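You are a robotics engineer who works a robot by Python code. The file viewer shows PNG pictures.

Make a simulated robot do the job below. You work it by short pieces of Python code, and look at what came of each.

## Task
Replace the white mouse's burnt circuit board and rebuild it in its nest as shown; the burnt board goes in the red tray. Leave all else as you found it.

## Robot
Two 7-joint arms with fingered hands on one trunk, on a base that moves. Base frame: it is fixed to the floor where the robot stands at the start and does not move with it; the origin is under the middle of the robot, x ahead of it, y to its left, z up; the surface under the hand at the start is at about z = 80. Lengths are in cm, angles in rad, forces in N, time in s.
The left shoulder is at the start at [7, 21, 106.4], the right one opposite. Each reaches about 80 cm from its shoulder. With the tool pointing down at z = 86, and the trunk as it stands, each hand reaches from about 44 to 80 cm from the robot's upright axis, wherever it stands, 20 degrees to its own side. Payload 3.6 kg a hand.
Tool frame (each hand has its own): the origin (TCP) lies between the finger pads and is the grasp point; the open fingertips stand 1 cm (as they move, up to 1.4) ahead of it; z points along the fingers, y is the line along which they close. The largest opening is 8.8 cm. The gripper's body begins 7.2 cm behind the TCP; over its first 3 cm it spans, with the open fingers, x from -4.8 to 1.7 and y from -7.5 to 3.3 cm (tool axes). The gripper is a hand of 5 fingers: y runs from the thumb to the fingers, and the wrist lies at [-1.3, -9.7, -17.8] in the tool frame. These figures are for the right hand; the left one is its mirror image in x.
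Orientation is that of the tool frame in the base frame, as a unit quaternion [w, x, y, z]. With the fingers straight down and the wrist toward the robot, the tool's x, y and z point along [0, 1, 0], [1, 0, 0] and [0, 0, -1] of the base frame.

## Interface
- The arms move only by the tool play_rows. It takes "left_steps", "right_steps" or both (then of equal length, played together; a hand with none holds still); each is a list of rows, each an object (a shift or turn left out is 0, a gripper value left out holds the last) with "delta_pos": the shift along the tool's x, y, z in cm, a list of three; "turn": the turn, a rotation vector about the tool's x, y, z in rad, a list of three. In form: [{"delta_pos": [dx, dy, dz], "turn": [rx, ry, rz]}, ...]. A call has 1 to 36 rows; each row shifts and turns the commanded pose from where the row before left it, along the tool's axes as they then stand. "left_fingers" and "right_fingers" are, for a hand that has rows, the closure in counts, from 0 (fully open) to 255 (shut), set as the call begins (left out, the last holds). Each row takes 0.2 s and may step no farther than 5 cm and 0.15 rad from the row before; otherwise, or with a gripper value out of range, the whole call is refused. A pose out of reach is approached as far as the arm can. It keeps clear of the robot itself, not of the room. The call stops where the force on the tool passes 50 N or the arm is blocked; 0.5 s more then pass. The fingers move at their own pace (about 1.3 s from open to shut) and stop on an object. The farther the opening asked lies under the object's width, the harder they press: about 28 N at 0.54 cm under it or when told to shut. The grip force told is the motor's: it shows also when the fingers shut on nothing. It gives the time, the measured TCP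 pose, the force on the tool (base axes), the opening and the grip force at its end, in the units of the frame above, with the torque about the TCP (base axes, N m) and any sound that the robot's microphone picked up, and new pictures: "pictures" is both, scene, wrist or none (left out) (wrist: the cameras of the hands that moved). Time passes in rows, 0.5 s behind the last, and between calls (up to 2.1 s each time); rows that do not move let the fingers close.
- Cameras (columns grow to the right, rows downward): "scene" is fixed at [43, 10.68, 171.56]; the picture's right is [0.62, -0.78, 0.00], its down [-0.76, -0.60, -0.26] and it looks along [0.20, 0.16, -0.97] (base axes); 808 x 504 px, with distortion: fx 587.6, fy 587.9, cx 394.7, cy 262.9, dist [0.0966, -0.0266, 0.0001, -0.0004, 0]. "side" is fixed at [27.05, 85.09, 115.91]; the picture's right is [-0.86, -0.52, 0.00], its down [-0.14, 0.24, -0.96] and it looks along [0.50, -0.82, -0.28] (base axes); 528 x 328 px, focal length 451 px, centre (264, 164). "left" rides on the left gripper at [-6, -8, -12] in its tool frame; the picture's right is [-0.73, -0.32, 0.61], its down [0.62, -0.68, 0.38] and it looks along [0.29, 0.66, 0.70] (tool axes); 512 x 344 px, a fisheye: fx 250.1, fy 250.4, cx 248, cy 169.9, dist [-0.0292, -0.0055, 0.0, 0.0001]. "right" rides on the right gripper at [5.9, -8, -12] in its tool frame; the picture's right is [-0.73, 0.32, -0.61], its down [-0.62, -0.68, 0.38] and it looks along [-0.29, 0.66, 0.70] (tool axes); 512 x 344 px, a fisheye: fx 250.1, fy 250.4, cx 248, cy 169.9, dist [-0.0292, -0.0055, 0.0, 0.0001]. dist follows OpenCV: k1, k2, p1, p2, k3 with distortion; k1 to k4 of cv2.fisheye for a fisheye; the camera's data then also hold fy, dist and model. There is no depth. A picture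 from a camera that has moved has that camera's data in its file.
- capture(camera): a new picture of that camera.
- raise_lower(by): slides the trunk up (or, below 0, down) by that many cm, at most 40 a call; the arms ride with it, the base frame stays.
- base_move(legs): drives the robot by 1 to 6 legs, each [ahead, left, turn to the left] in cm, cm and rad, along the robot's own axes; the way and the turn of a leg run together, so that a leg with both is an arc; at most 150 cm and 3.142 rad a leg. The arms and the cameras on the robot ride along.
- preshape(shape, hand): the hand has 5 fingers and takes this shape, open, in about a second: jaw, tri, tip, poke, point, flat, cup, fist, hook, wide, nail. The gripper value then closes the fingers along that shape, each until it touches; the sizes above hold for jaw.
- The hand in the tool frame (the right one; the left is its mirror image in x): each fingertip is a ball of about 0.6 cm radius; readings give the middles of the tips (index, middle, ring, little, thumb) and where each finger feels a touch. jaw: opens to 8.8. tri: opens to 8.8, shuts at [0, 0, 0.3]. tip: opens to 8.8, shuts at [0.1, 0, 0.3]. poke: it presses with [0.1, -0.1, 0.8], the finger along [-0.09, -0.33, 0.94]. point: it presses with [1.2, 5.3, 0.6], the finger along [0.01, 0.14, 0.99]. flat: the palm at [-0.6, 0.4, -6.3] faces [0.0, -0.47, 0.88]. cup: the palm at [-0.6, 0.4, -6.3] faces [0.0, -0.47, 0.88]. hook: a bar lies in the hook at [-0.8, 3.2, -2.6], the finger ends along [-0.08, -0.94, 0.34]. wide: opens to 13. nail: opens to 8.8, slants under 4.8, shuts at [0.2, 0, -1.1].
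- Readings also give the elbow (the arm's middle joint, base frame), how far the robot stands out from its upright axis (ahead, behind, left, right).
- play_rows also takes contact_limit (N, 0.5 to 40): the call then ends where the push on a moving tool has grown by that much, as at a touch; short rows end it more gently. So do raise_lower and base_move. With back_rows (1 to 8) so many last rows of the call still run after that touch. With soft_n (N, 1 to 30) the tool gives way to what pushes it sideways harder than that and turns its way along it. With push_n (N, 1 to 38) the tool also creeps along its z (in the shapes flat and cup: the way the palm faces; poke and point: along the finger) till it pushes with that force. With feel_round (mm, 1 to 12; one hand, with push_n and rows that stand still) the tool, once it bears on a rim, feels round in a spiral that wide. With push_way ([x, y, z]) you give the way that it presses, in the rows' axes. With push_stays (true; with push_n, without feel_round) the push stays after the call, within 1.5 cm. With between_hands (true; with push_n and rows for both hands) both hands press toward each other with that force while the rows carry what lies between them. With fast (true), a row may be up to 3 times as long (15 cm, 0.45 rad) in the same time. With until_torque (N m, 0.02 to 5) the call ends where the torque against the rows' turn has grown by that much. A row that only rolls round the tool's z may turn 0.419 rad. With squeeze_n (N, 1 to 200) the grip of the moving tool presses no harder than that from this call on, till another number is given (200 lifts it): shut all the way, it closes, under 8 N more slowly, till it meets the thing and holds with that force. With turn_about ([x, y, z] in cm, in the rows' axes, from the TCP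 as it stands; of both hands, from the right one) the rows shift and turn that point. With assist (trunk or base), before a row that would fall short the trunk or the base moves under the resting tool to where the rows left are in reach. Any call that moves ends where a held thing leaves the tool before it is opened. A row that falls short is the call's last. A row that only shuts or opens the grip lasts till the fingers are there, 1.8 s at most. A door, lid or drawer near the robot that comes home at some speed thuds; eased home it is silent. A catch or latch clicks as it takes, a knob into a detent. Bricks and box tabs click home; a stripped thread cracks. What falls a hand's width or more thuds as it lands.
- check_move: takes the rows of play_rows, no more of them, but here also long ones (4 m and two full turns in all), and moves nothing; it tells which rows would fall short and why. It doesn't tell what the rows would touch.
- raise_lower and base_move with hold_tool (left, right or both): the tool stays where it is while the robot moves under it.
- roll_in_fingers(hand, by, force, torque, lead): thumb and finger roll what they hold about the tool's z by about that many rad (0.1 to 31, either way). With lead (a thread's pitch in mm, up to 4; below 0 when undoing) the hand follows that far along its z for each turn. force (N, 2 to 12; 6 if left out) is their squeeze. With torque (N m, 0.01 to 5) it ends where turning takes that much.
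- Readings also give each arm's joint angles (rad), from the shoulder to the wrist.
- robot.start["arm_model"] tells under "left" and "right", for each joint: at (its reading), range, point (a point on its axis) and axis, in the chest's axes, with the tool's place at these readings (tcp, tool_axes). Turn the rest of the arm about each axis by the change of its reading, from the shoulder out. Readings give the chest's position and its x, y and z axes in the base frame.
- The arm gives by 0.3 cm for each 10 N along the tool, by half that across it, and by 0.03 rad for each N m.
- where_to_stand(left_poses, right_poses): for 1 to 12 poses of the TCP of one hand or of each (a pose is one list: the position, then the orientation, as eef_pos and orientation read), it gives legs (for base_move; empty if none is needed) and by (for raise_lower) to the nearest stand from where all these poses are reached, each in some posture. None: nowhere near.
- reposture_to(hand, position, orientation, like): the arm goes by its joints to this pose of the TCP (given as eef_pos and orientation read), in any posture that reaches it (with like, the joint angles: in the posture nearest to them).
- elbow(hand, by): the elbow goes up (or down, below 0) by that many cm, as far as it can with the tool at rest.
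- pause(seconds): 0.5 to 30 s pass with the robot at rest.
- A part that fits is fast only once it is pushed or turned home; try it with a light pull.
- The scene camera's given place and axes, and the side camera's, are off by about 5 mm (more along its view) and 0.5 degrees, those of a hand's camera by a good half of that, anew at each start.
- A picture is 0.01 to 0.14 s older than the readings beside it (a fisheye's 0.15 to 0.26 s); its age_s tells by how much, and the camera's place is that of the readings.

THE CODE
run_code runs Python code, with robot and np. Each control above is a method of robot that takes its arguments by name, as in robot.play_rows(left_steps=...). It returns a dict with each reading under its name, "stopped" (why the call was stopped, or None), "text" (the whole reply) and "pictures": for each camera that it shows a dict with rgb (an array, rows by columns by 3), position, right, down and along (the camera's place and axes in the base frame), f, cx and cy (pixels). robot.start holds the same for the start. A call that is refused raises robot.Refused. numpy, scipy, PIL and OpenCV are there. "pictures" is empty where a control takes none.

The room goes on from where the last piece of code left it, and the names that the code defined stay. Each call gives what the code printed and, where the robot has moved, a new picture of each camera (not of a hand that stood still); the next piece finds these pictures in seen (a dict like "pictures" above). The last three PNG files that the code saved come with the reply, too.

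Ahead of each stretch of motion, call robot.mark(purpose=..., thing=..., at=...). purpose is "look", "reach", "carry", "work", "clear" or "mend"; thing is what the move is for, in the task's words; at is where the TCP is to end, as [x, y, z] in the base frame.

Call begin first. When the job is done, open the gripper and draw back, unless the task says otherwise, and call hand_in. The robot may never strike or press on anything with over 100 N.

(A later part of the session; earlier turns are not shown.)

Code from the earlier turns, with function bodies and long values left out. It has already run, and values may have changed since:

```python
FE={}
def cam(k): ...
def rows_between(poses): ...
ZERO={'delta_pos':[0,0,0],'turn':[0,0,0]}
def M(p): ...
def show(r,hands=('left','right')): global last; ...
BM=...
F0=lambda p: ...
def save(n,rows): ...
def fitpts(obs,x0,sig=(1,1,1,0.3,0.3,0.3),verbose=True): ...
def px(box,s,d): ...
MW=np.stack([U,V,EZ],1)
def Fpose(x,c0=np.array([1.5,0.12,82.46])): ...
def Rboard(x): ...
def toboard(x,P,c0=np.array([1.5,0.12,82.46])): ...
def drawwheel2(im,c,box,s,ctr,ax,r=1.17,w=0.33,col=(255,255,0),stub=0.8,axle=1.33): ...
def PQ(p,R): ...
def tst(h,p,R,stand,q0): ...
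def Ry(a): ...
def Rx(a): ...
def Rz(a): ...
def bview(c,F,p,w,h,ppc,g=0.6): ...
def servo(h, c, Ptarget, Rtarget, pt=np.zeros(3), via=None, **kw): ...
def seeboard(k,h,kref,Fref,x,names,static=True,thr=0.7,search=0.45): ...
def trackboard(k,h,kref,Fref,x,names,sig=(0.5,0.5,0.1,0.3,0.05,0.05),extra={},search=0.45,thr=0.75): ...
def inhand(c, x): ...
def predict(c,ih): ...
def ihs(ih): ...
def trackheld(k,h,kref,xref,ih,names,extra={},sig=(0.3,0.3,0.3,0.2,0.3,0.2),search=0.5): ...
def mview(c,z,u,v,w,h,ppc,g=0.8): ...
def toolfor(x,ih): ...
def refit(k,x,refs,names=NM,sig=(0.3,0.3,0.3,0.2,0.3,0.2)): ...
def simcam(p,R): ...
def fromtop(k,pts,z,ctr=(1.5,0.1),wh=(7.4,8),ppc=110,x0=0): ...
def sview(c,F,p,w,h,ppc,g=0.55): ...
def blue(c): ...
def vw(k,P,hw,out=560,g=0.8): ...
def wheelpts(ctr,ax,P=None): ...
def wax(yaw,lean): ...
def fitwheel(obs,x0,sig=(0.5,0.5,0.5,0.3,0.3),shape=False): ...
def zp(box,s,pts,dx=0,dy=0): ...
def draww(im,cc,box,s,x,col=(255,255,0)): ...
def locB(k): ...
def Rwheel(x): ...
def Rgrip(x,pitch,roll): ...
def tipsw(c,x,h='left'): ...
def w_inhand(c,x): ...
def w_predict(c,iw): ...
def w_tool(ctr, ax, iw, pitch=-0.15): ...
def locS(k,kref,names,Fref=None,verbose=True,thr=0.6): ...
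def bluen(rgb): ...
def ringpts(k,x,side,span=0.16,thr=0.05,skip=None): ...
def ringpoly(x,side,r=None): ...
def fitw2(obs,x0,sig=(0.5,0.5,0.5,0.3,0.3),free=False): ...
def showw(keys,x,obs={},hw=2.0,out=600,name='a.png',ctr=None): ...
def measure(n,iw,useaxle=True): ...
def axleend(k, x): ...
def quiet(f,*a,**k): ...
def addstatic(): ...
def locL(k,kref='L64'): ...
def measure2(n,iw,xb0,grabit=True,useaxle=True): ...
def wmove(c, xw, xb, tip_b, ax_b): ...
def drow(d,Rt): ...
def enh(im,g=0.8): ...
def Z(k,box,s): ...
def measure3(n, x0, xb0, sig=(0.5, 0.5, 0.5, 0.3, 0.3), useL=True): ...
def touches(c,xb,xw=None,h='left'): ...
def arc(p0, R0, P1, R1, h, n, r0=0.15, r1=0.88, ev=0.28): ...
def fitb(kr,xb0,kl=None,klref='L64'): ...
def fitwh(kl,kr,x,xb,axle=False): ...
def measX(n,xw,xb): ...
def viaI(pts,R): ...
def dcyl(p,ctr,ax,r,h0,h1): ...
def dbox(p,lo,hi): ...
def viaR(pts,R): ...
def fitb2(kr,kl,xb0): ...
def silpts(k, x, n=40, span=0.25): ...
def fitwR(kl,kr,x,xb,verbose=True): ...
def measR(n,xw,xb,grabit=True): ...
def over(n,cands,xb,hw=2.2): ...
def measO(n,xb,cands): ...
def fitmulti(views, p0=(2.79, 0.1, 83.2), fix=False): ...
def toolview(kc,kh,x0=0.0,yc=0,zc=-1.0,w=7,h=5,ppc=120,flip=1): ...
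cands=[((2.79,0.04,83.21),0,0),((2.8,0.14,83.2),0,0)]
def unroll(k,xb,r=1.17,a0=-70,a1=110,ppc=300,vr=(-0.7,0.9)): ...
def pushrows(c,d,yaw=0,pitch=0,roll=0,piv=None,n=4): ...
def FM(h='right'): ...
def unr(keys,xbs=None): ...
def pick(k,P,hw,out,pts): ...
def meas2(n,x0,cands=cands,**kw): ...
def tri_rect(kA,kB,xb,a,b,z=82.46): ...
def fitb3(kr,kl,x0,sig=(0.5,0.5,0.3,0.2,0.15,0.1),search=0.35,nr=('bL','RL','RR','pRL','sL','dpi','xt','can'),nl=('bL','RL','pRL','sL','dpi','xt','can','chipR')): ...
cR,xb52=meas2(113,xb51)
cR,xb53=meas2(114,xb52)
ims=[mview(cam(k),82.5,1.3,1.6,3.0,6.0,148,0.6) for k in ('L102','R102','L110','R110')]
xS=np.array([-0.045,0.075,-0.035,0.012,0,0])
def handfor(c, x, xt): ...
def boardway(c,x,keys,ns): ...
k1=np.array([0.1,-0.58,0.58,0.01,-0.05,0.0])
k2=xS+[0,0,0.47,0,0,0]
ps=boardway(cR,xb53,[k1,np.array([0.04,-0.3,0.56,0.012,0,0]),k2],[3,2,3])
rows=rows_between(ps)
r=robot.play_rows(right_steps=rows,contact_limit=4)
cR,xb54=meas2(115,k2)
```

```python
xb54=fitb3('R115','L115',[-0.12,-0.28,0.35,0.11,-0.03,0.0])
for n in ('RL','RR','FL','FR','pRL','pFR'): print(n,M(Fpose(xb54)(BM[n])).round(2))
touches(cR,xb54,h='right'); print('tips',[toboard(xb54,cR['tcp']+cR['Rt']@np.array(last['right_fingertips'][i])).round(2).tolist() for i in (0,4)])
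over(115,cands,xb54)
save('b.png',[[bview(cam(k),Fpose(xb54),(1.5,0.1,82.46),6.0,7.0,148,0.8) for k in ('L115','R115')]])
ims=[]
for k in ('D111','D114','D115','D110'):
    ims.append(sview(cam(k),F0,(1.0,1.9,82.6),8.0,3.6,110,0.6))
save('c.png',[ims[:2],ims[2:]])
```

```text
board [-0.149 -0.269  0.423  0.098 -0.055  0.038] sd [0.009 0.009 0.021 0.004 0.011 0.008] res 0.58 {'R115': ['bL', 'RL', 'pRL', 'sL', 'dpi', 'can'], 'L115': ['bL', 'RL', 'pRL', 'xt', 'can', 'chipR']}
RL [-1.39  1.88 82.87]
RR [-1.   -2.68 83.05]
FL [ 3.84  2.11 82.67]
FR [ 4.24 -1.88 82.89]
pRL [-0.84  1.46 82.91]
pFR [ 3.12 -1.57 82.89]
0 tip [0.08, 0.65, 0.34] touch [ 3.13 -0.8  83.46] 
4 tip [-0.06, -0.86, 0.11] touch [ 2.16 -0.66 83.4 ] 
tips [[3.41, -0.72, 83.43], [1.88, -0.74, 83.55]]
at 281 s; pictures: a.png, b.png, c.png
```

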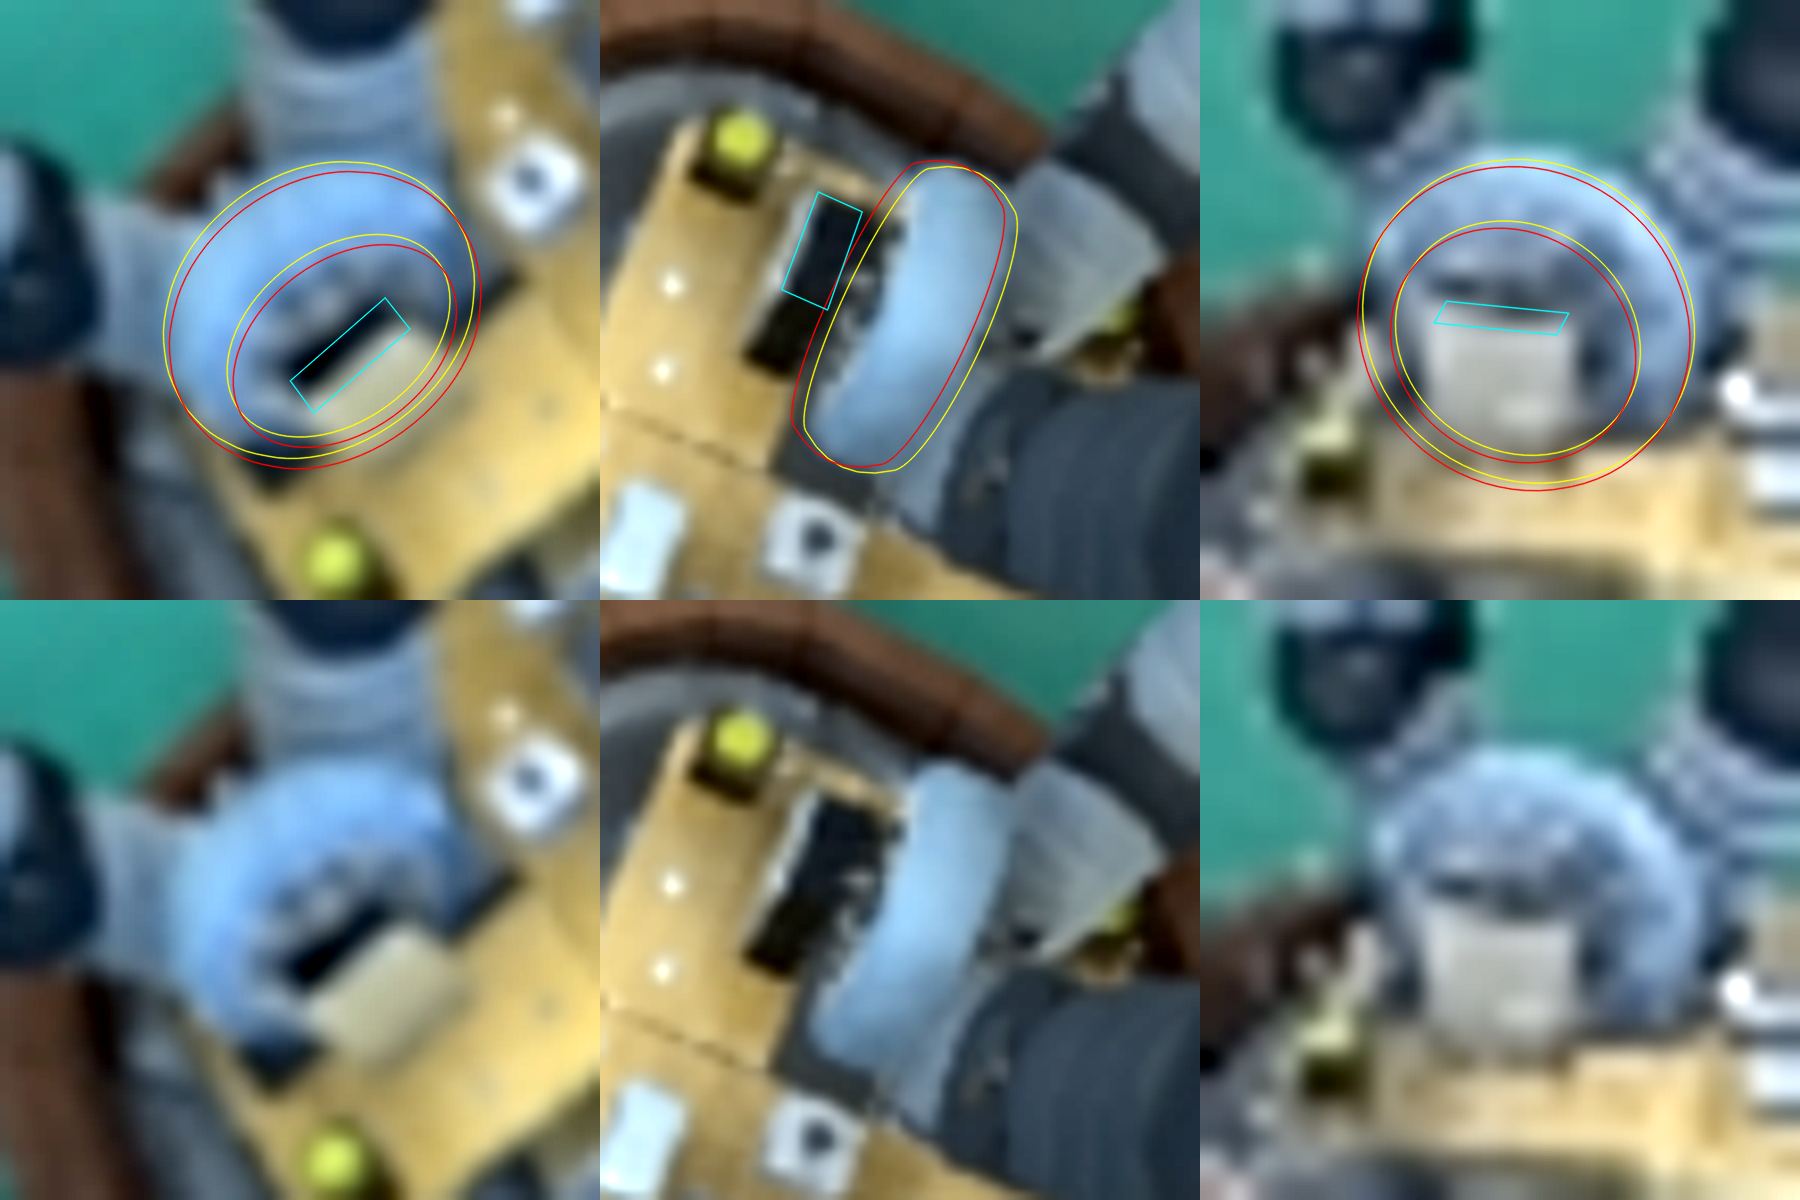

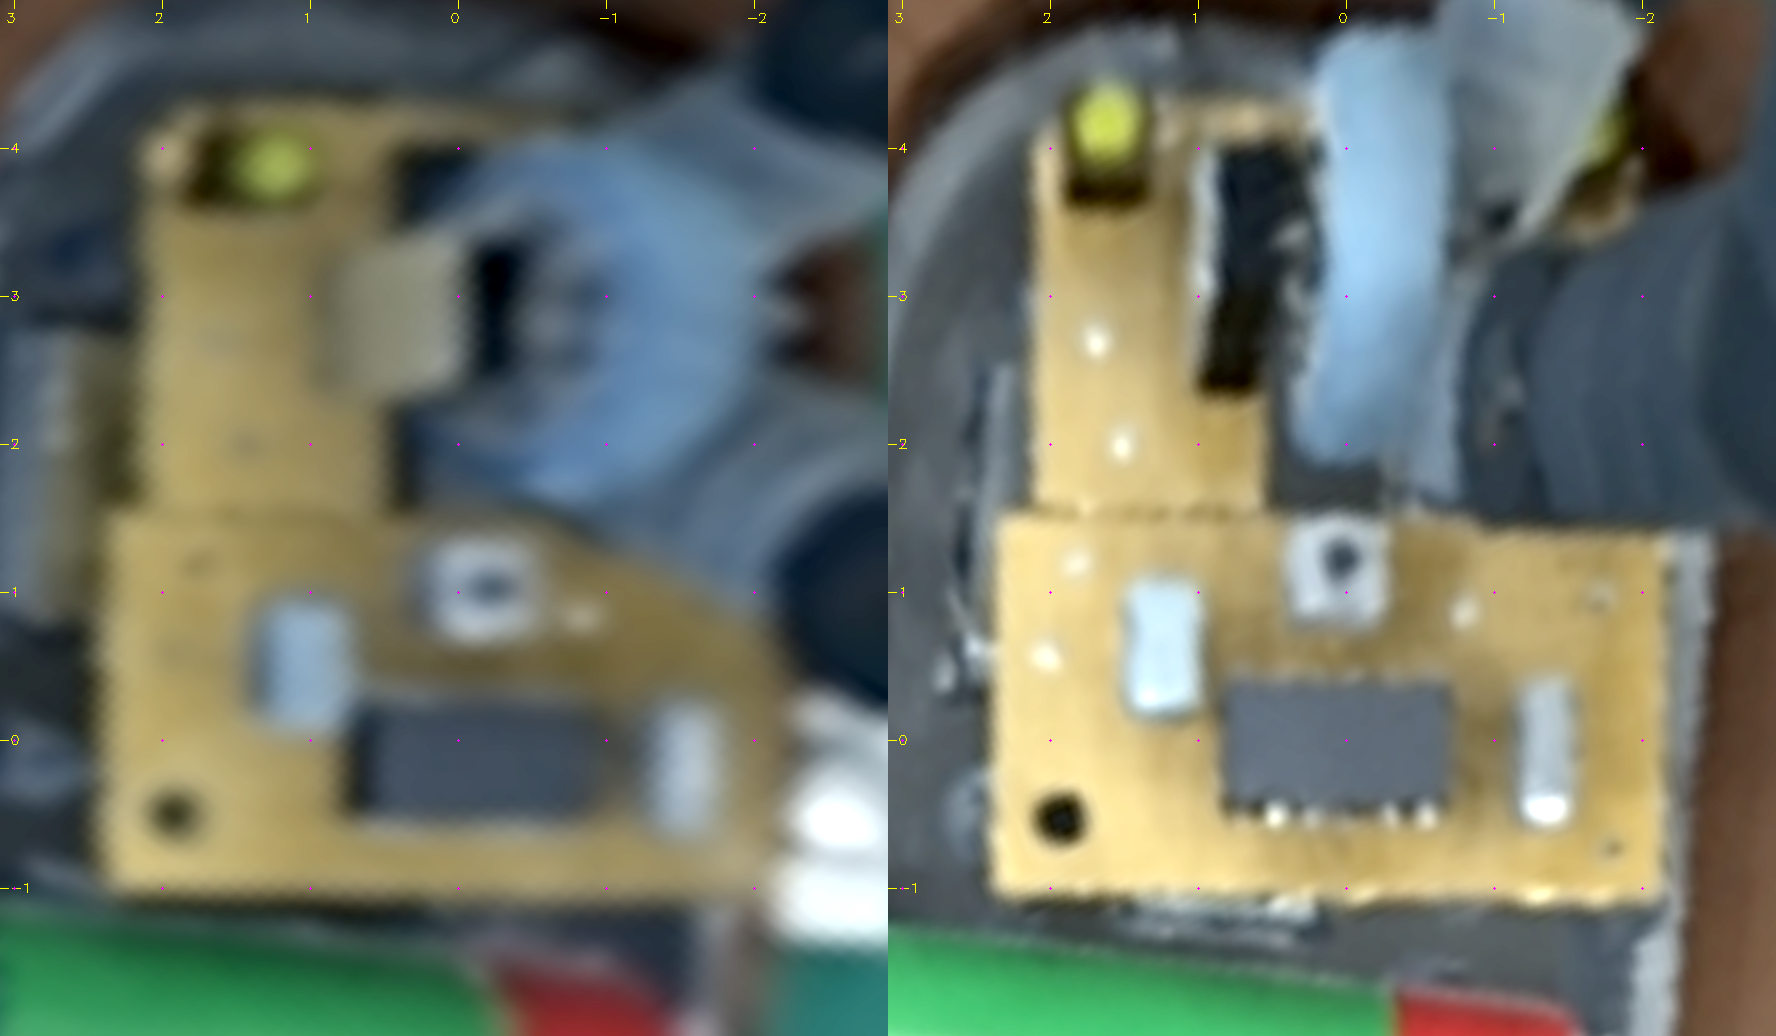

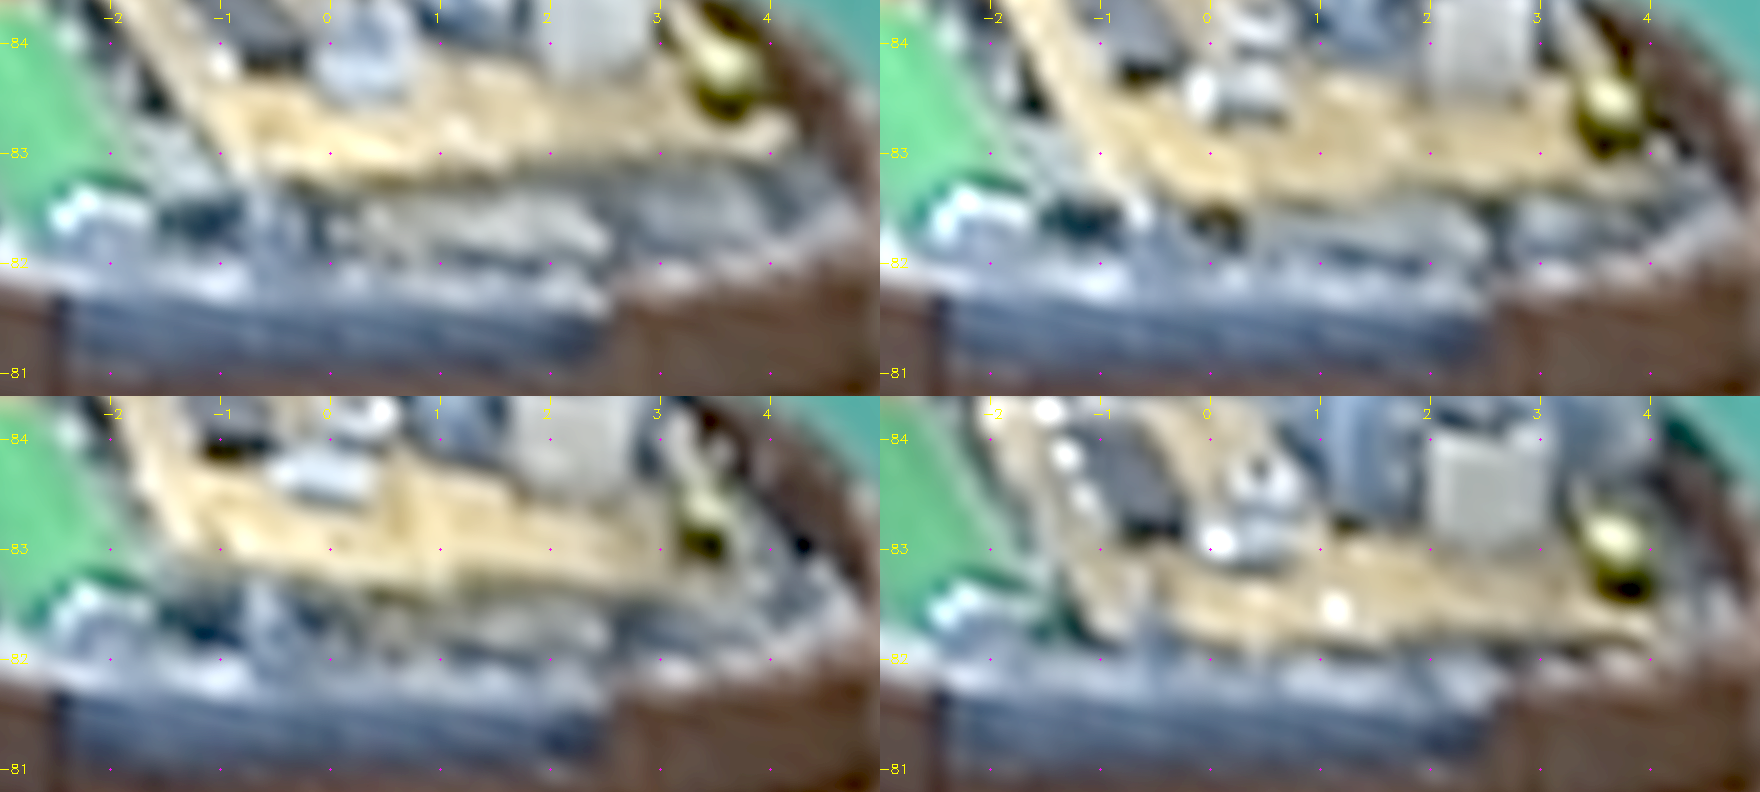

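```python
k1=np.array([-0.14,-0.27,0.66,0.09,-0.01,0.02]); k2=xS+[0,-0.03,0.62,0.012,0,0]
ps=boardway(cR,xb54,[k1,k2],[2,4])
rows=rows_between(ps)
robot.mark(purpose='mend',thing='new circuit board',at=[float(a) for a in ps[-1][0]])
r=robot.play_rows(right_steps=rows,contact_limit=4); show(r,('right',)); FM()
cR,xb55=meas2(116,k2,search=0.5)
for n in ('RL','RR','FL','FR','pRL','pFR'): print(n,M(Fpose(xb55)(BM[n])).round(2),M(Fpose(xS)(BM[n])).round(2))
```

```text
t 282.6 stopped: None
  right [58.84, 18.5, 84.41] M [ 2.73 -0.65 84.41] [-0.081, 0.689, 0.713, 0.107] F [-0.2, 0.2, 0.8] T [-0.03, -0.01, -0.01] gap 0.39 grip 3.9 q [1.485, 0.23, -1.97, 2.105, -2.644, 1.204, -1.101]
  | right_touch: [[0.07, 0.28, 0.36], -, -, -, [0.15, -0.49, 0.29]]
F(M) [-0.2  0.2  0.8] T(M) [-0.031 -0.006 -0.01 ]
L116 11 med 0.33 corr [ 0.036 -0.099 -0.106 -0.004 -0.001  0.001] sd [0.01 0.01 0.02] tcp M [ 7.04  7.4  87.41]
R116 19 med 0.16 corr [ 0.031  0.08  -0.281 -0.001  0.004  0.011] sd [0.01 0.01 0.02] tcp M [ 2.71 -0.63 84.25]
board [ 0.041  0.348  0.496 -0.111 -0.064  0.028] sd [0.008 0.008 0.019 0.004 0.01  0.009] res 0.77 {'R116': ['bL', 'RR', 'pRL', 'sL', 'dpi', 'xt', 'can'], 'L116': ['bL', 'RL', 'pRL', 'sL', 'dpi', 'xt', 'can', 'chipR']}
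tips [[3.41, -0.72, 83.48], [1.74, -0.79, 83.45]]
0 tip [0.08, 0.65, 0.34] touch [ 3.04 -0.74 83.43] 
4 tip [0.09, -1.02, 0.25] touch [ 2.27 -0.71 83.47] 
RL [-0.72  3.02 82.9 ] [-1.1   2.45 82.44]
RR [-1.28 -1.52 83.12] [-1.11 -2.13 82.37]
FL [ 4.44  2.16 82.75] [ 4.13  2.24 82.42]
FR [ 4.   -1.83 83.01] [ 4.18 -1.78 82.42]
pRL [-0.26  2.5  82.94] [-0.59  1.99 82.47]
pFR [ 2.98 -1.29 82.99] [ 3.09 -1.37 82.41]
at 283 s; pictures: scene, right, side, a.png, b.png
```

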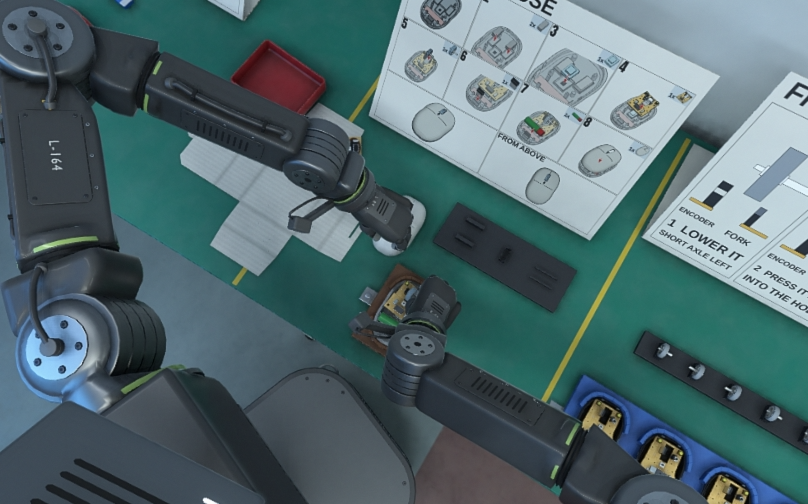

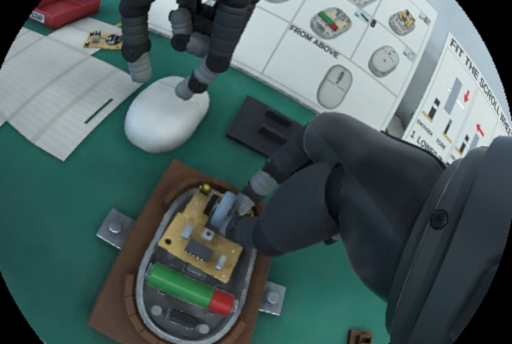

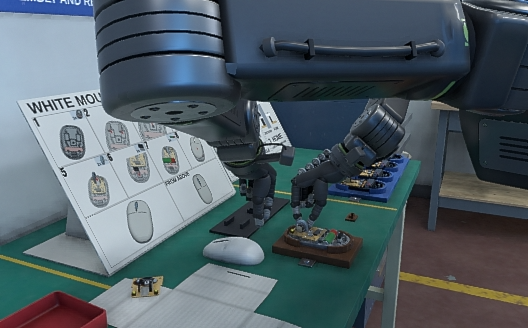

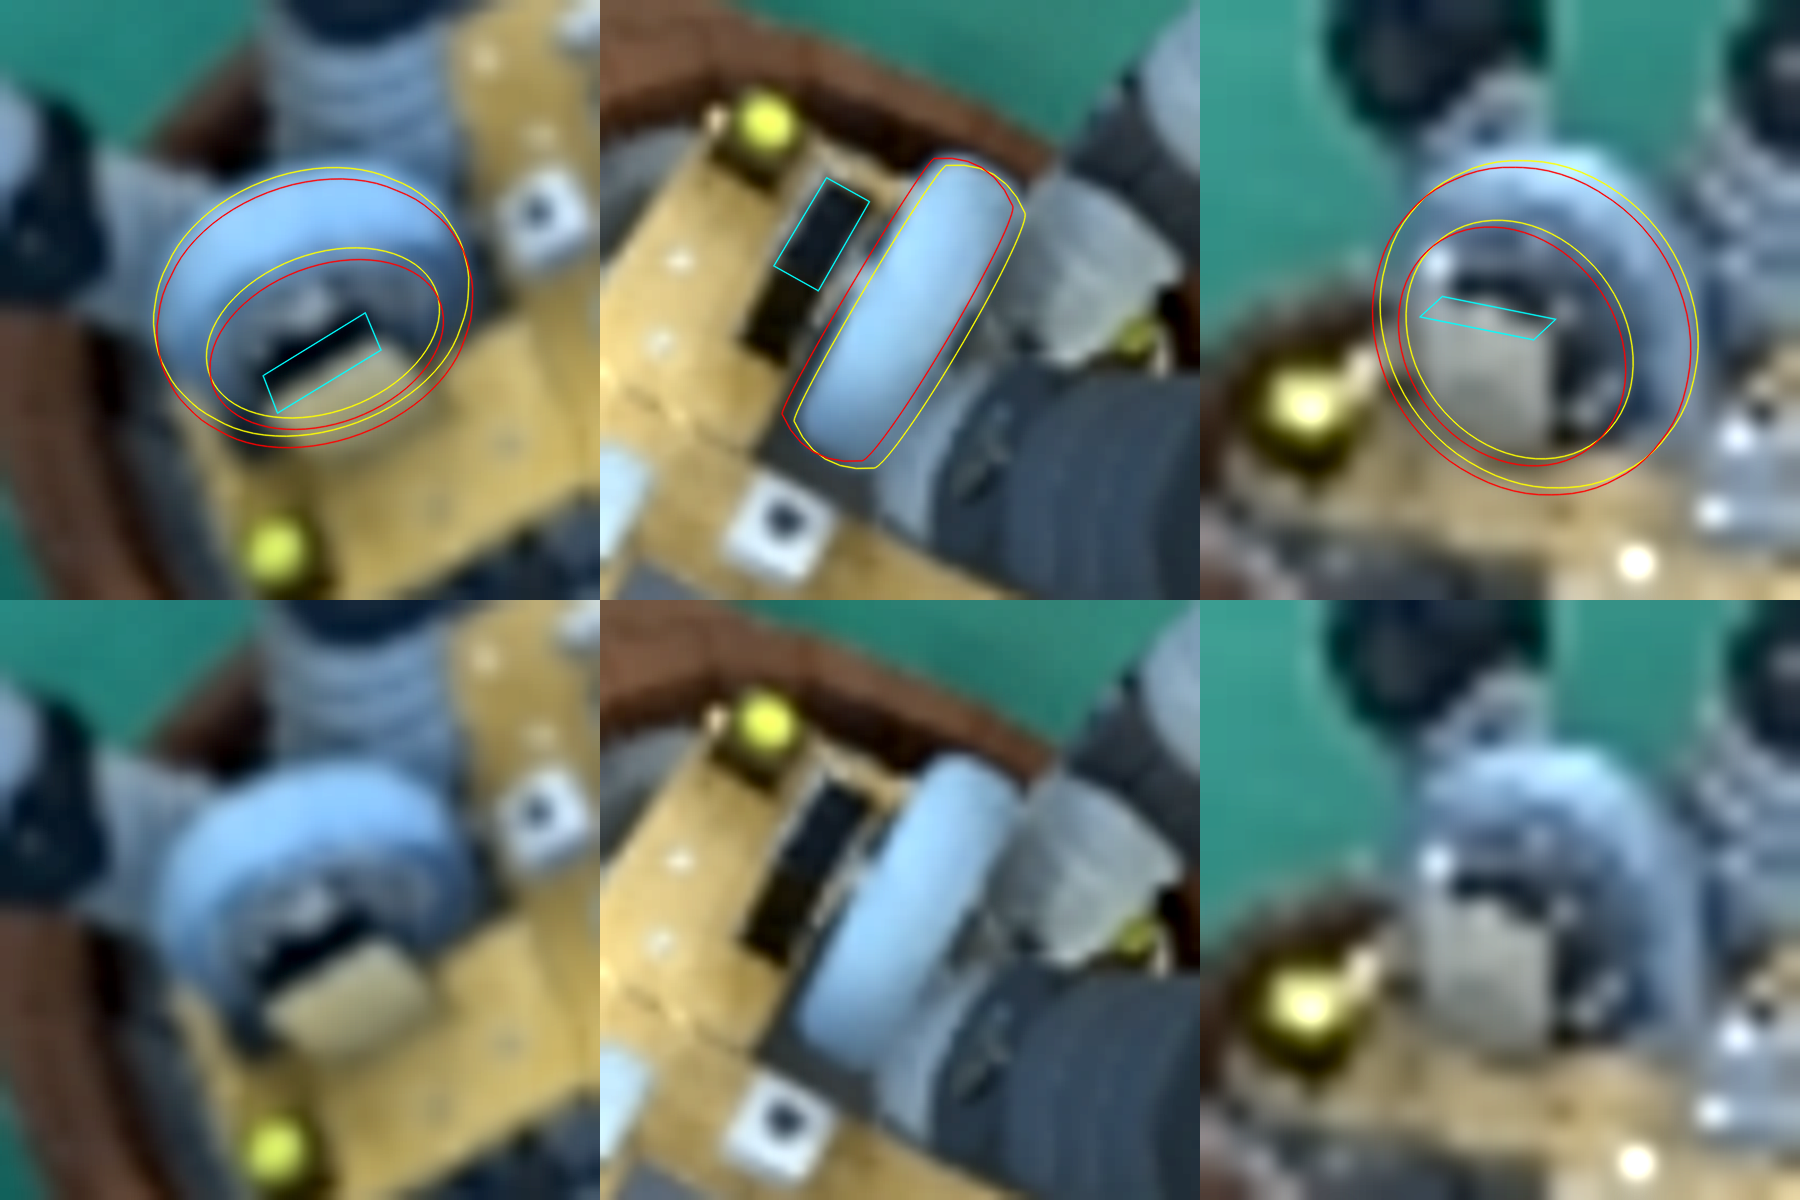

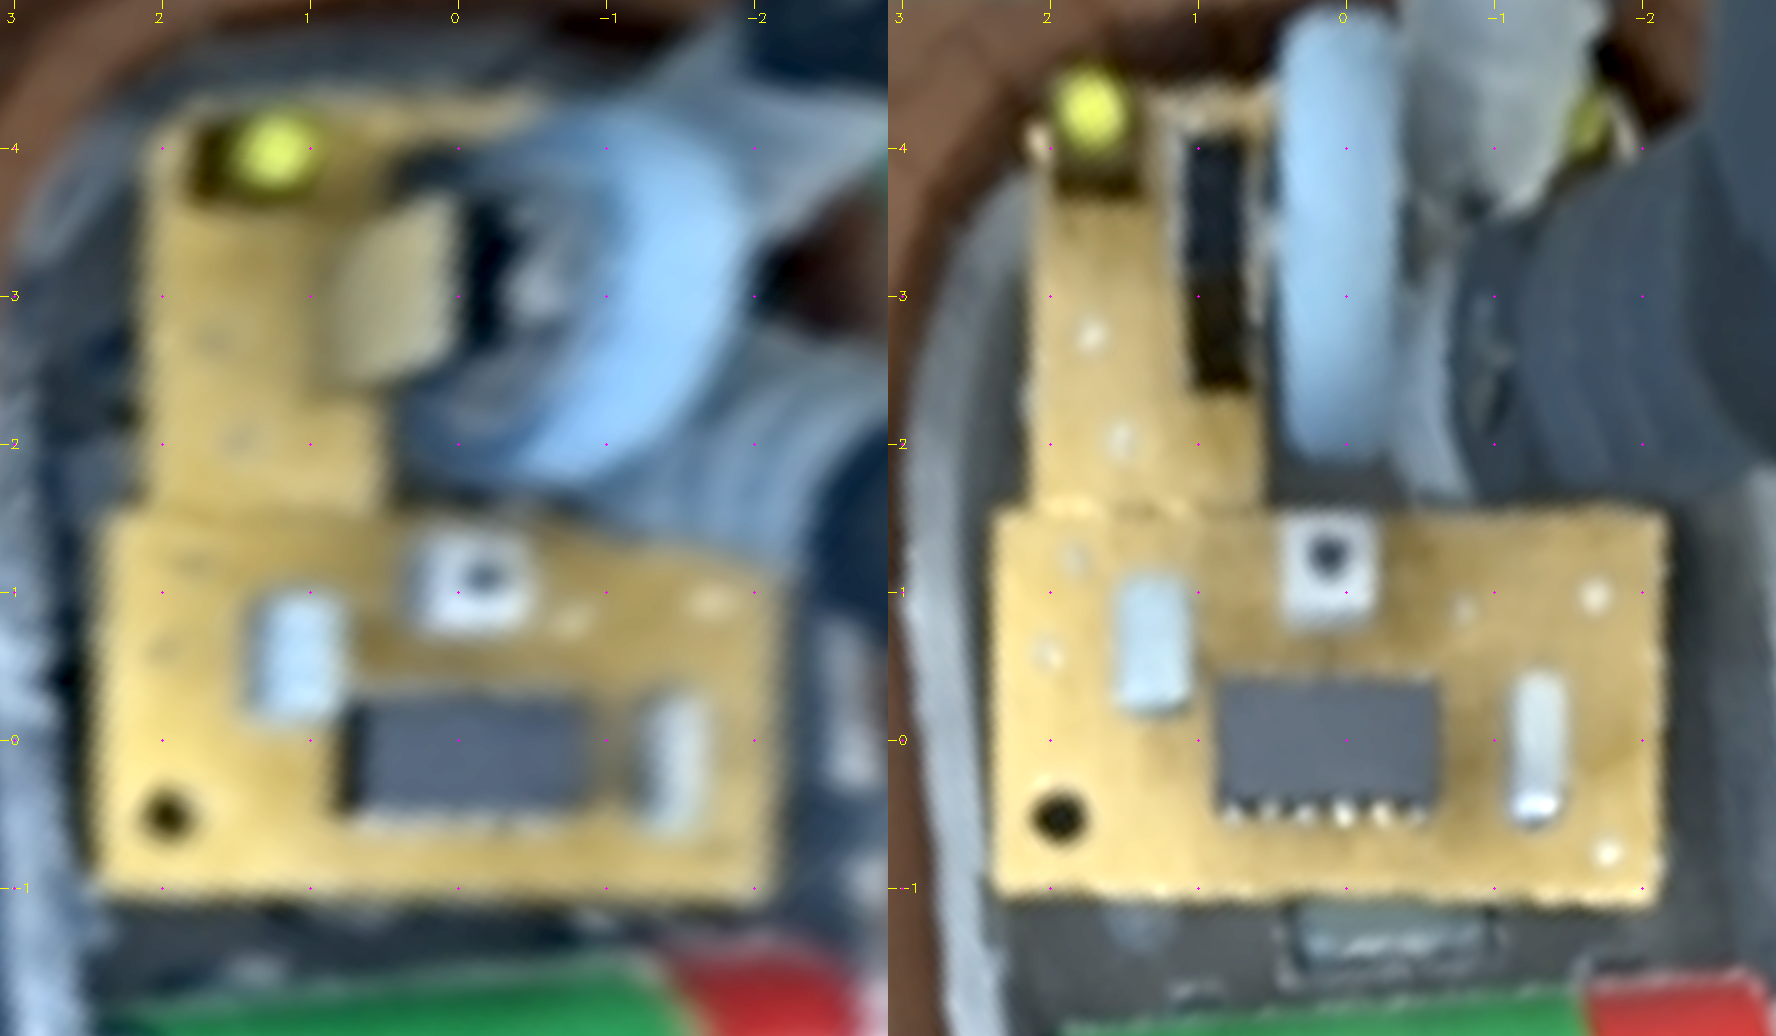

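```python
k1=np.array([0.01,0.26,0.6,-0.07,-0.02,0.015]); k2=xS+[0,0,0.5,0,0,0]
ps=boardway(cR,xb55,[k1,k2],[2,4])
rows=rows_between(ps)
robot.mark(purpose='mend',thing='new circuit board',at=[float(a) for a in ps[-1][0]])
r=robot.play_rows(right_steps=rows,contact_limit=4); show(r,('right',)); FM()
cR,xb56=meas2(117,k2,search=0.5)
for n in ('RL','RR','FL','FR','pRL','pFR'): print(n,M(Fpose(xb56)(BM[n])).round(2),M(Fpose(xS)(BM[n])).round(2))
```

```text
t 284.2 stopped: None
  right [58.78, 18.27, 84.17] M [ 2.64 -0.87 84.17] [-0.101, 0.64, 0.75, 0.134] F [-0.3, 0.4, -0.7] T [-0.01, 0.01, -0.01] gap 0.6 grip 4.2 q [1.478, 0.305, -1.995, 2.117, -2.735, 1.035, -1.154]
  | right_touch: [[0.09, 0.19, 0.28], -, -, -, [-0.03, -0.5, 0.3]]
F(M) [-0.2  0.4 -0.7] T(M) [-0.009  0.011 -0.01 ]
L117 11 med 0.32 corr [ 0.034 -0.088 -0.104 -0.003 -0.001  0.002] sd [0.01 0.01 0.02] tcp M [ 7.04  7.4  87.42]
R117 20 med 0.22 corr [ 0.052  0.154 -0.136 -0.002 -0.    -0.006] sd [0.01 0.01 0.02] tcp M [ 2.65 -0.78 84.16]
board [-0.114  0.072  0.425  0.033 -0.017 -0.028] sd [0.008 0.007 0.017 0.004 0.009 0.008] res 0.48 {'R117': ['bL', 'RL', 'RR', 'pRL', 'sL', 'dpi', 'xt', 'can'], 'L117': ['bL', 'RL', 'pRL', 'dpi', 'xt', 'can', 'chipR']}
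tips [[3.43, -0.74, 83.42], [1.78, -0.87, 83.45]]
0 tip [0.08, 0.65, 0.34] touch [ 2.97 -0.74 83.46] 
4 tip [-0.03, -1.0, 0.19] touch [ 2.28 -0.84 83.37] 
RL [-1.21  2.4  82.79] [-1.1   2.45 82.44]
RR [-1.12 -2.18 82.8 ] [-1.11 -2.13 82.37]
FL [ 4.02  2.29 82.92] [ 4.13  2.24 82.42]
FR [ 4.15 -1.73 83.  ] [ 4.18 -1.78 82.42]
pRL [-0.69  1.94 82.84] [-0.59  1.99 82.47]
pFR [ 3.06 -1.34 82.94] [ 3.09 -1.37 82.41]
at 284 s; pictures: scene, right, side, a.png, b.png
```

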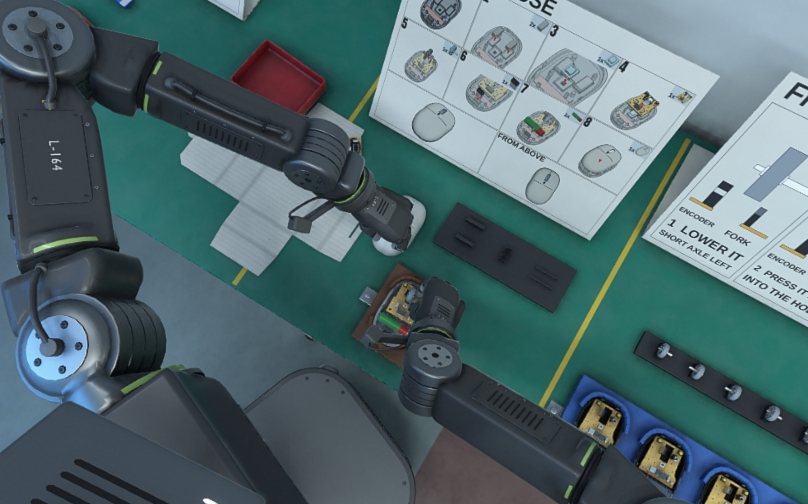

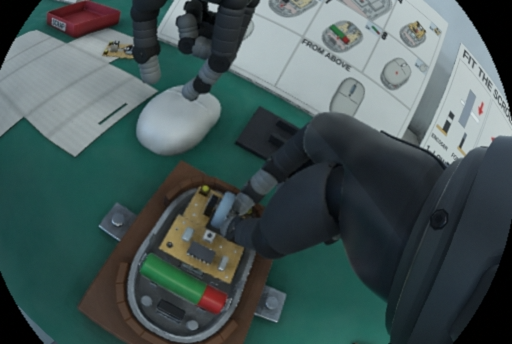

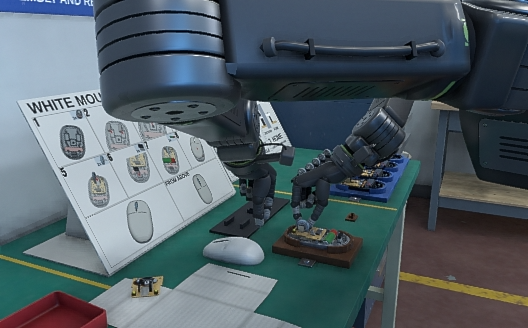

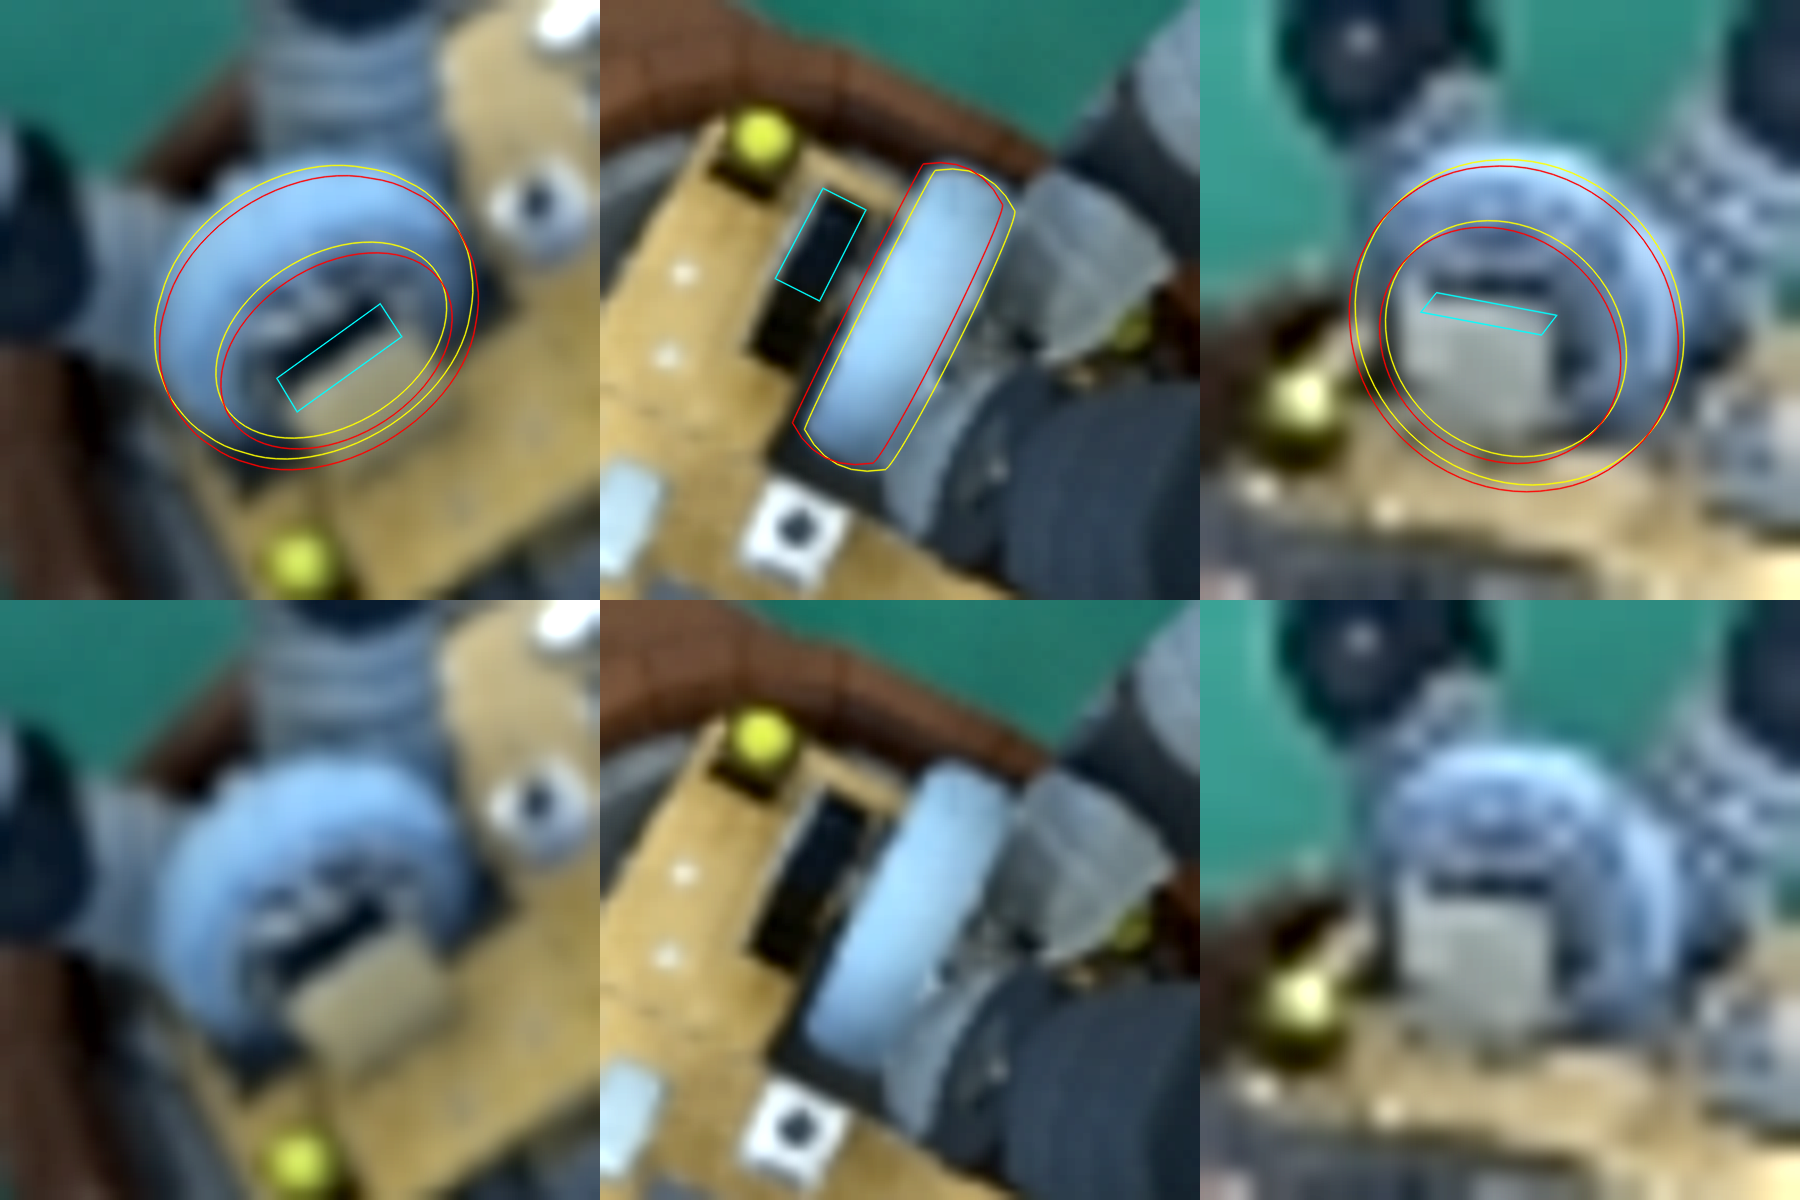

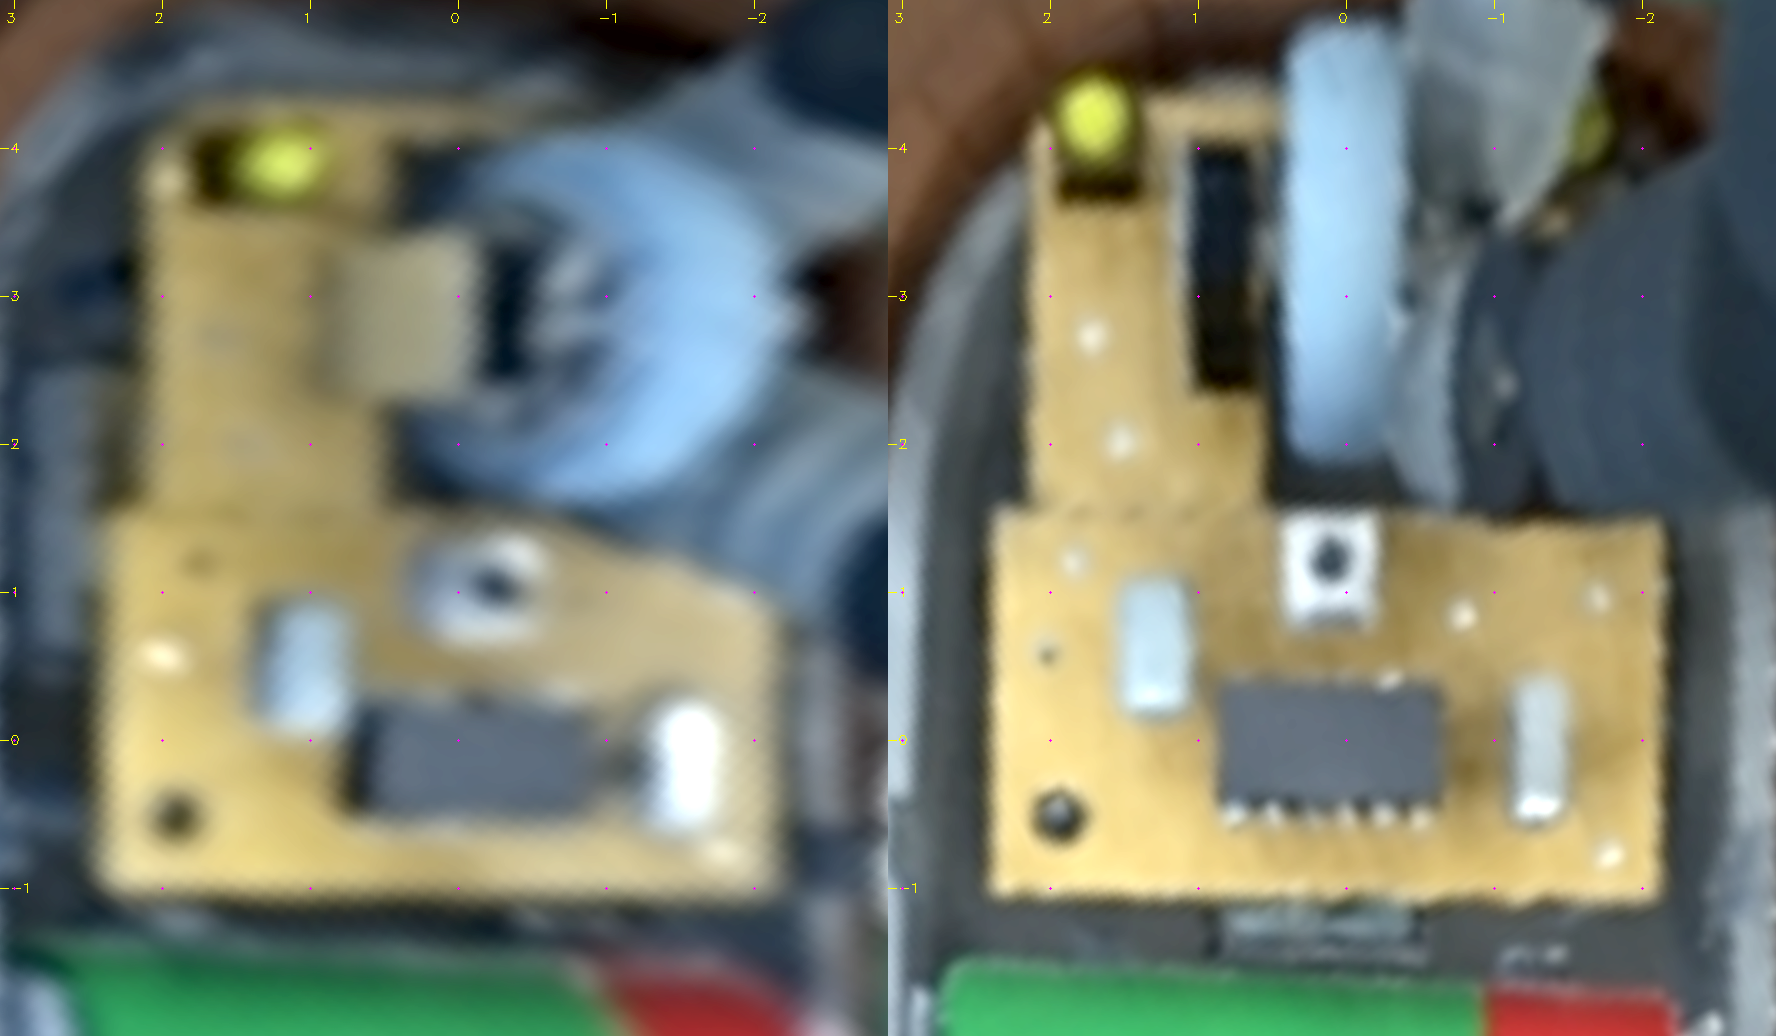

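```python
k1=xS+[0,0,0.36,0.004,-0.01,-0.02]; k2=xS+[0,0,-0.08,0.003,0,0]
ps=boardway(cR,xb56,[k1,k2],[2,5])
rows=rows_between(ps)
robot.mark(purpose='mend',thing='new circuit board',at=[float(a) for a in ps[-1][0]])
r=robot.play_rows(right_steps=rows+[ZERO]*2,contact_limit=3); show(r,('right',)); FM()
cR,xb57=meas2(118,xS,search=0.5)
for n in ('RL','RR','FL','FR','pRL','pFR'): print(n,M(Fpose(xb57)(BM[n])).round(2),M(Fpose(xS)(BM[n])).round(2))
```

```text
t 286.1 stopped: None
  right [58.91, 18.35, 83.73] M [ 2.78 -0.81 83.73] [-0.116, 0.645, 0.744, 0.129] F [0.2, -0.4, -0.2] T [0.01, 0.0, -0.04] gap 0.64 grip 3.9 q [1.47, 0.307, -1.991, 2.096, -2.712, 1.011, -1.155]
  | left_mean force: [-0.5, 0.05, 0.24]
  | right_mean force: [-0.57, -0.2, 0.02]
  | right_touch: [[0.04, 0.26, 0.31], -, -, -, [-0.14, -0.47, 0.36]]
F(M) [ 0.2 -0.4 -0.2] T(M) [ 0.01  -0.001 -0.04 ]
L118 11 med 0.35 corr [ 0.048 -0.093 -0.128 -0.003 -0.001  0.001] sd [0.01 0.01 0.02] tcp M [ 7.03  7.39 87.4 ]
R118 20 med 0.23 corr [ 0.016  0.093 -0.19  -0.    -0.002  0.001] sd [0.01 0.01 0.02] tcp M [ 2.75 -0.78 83.66]
board [-0.026  0.067 -0.022  0.029 -0.011 -0.008] sd [0.007 0.007 0.017 0.003 0.009 0.008] res 0.62 {'R118': ['bL', 'RL', 'RR', 'pRL', 'sL', 'dpi', 'xt', 'can'], 'L118': ['bL', 'RL', 'pRL', 'sL', 'dpi', 'xt', 'can', 'chipR']}
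tips [[3.42, -0.71, 83.4], [1.96, -0.81, 83.39]]
0 tip [0.08, 0.65, 0.34] touch [ 3.03 -0.75 83.4 ] 
4 tip [-0.02, -0.8, 0.26] touch [ 2.3  -0.89 83.26] 
RL [-1.12  2.4  82.41] [-1.1   2.45 82.44]
RR [-1.05 -2.18 82.38] [-1.11 -2.13 82.37]
FL [ 4.11  2.27 82.44] [ 4.13  2.24 82.42]
FR [ 4.23 -1.74 82.48] [ 4.18 -1.78 82.42]
pRL [-0.6   1.95 82.45] [-0.59  1.99 82.47]
pFR [ 3.14 -1.35 82.45] [ 3.09 -1.37 82.41]
at 286 s; pictures: scene, right, side, a.png, b.png
```

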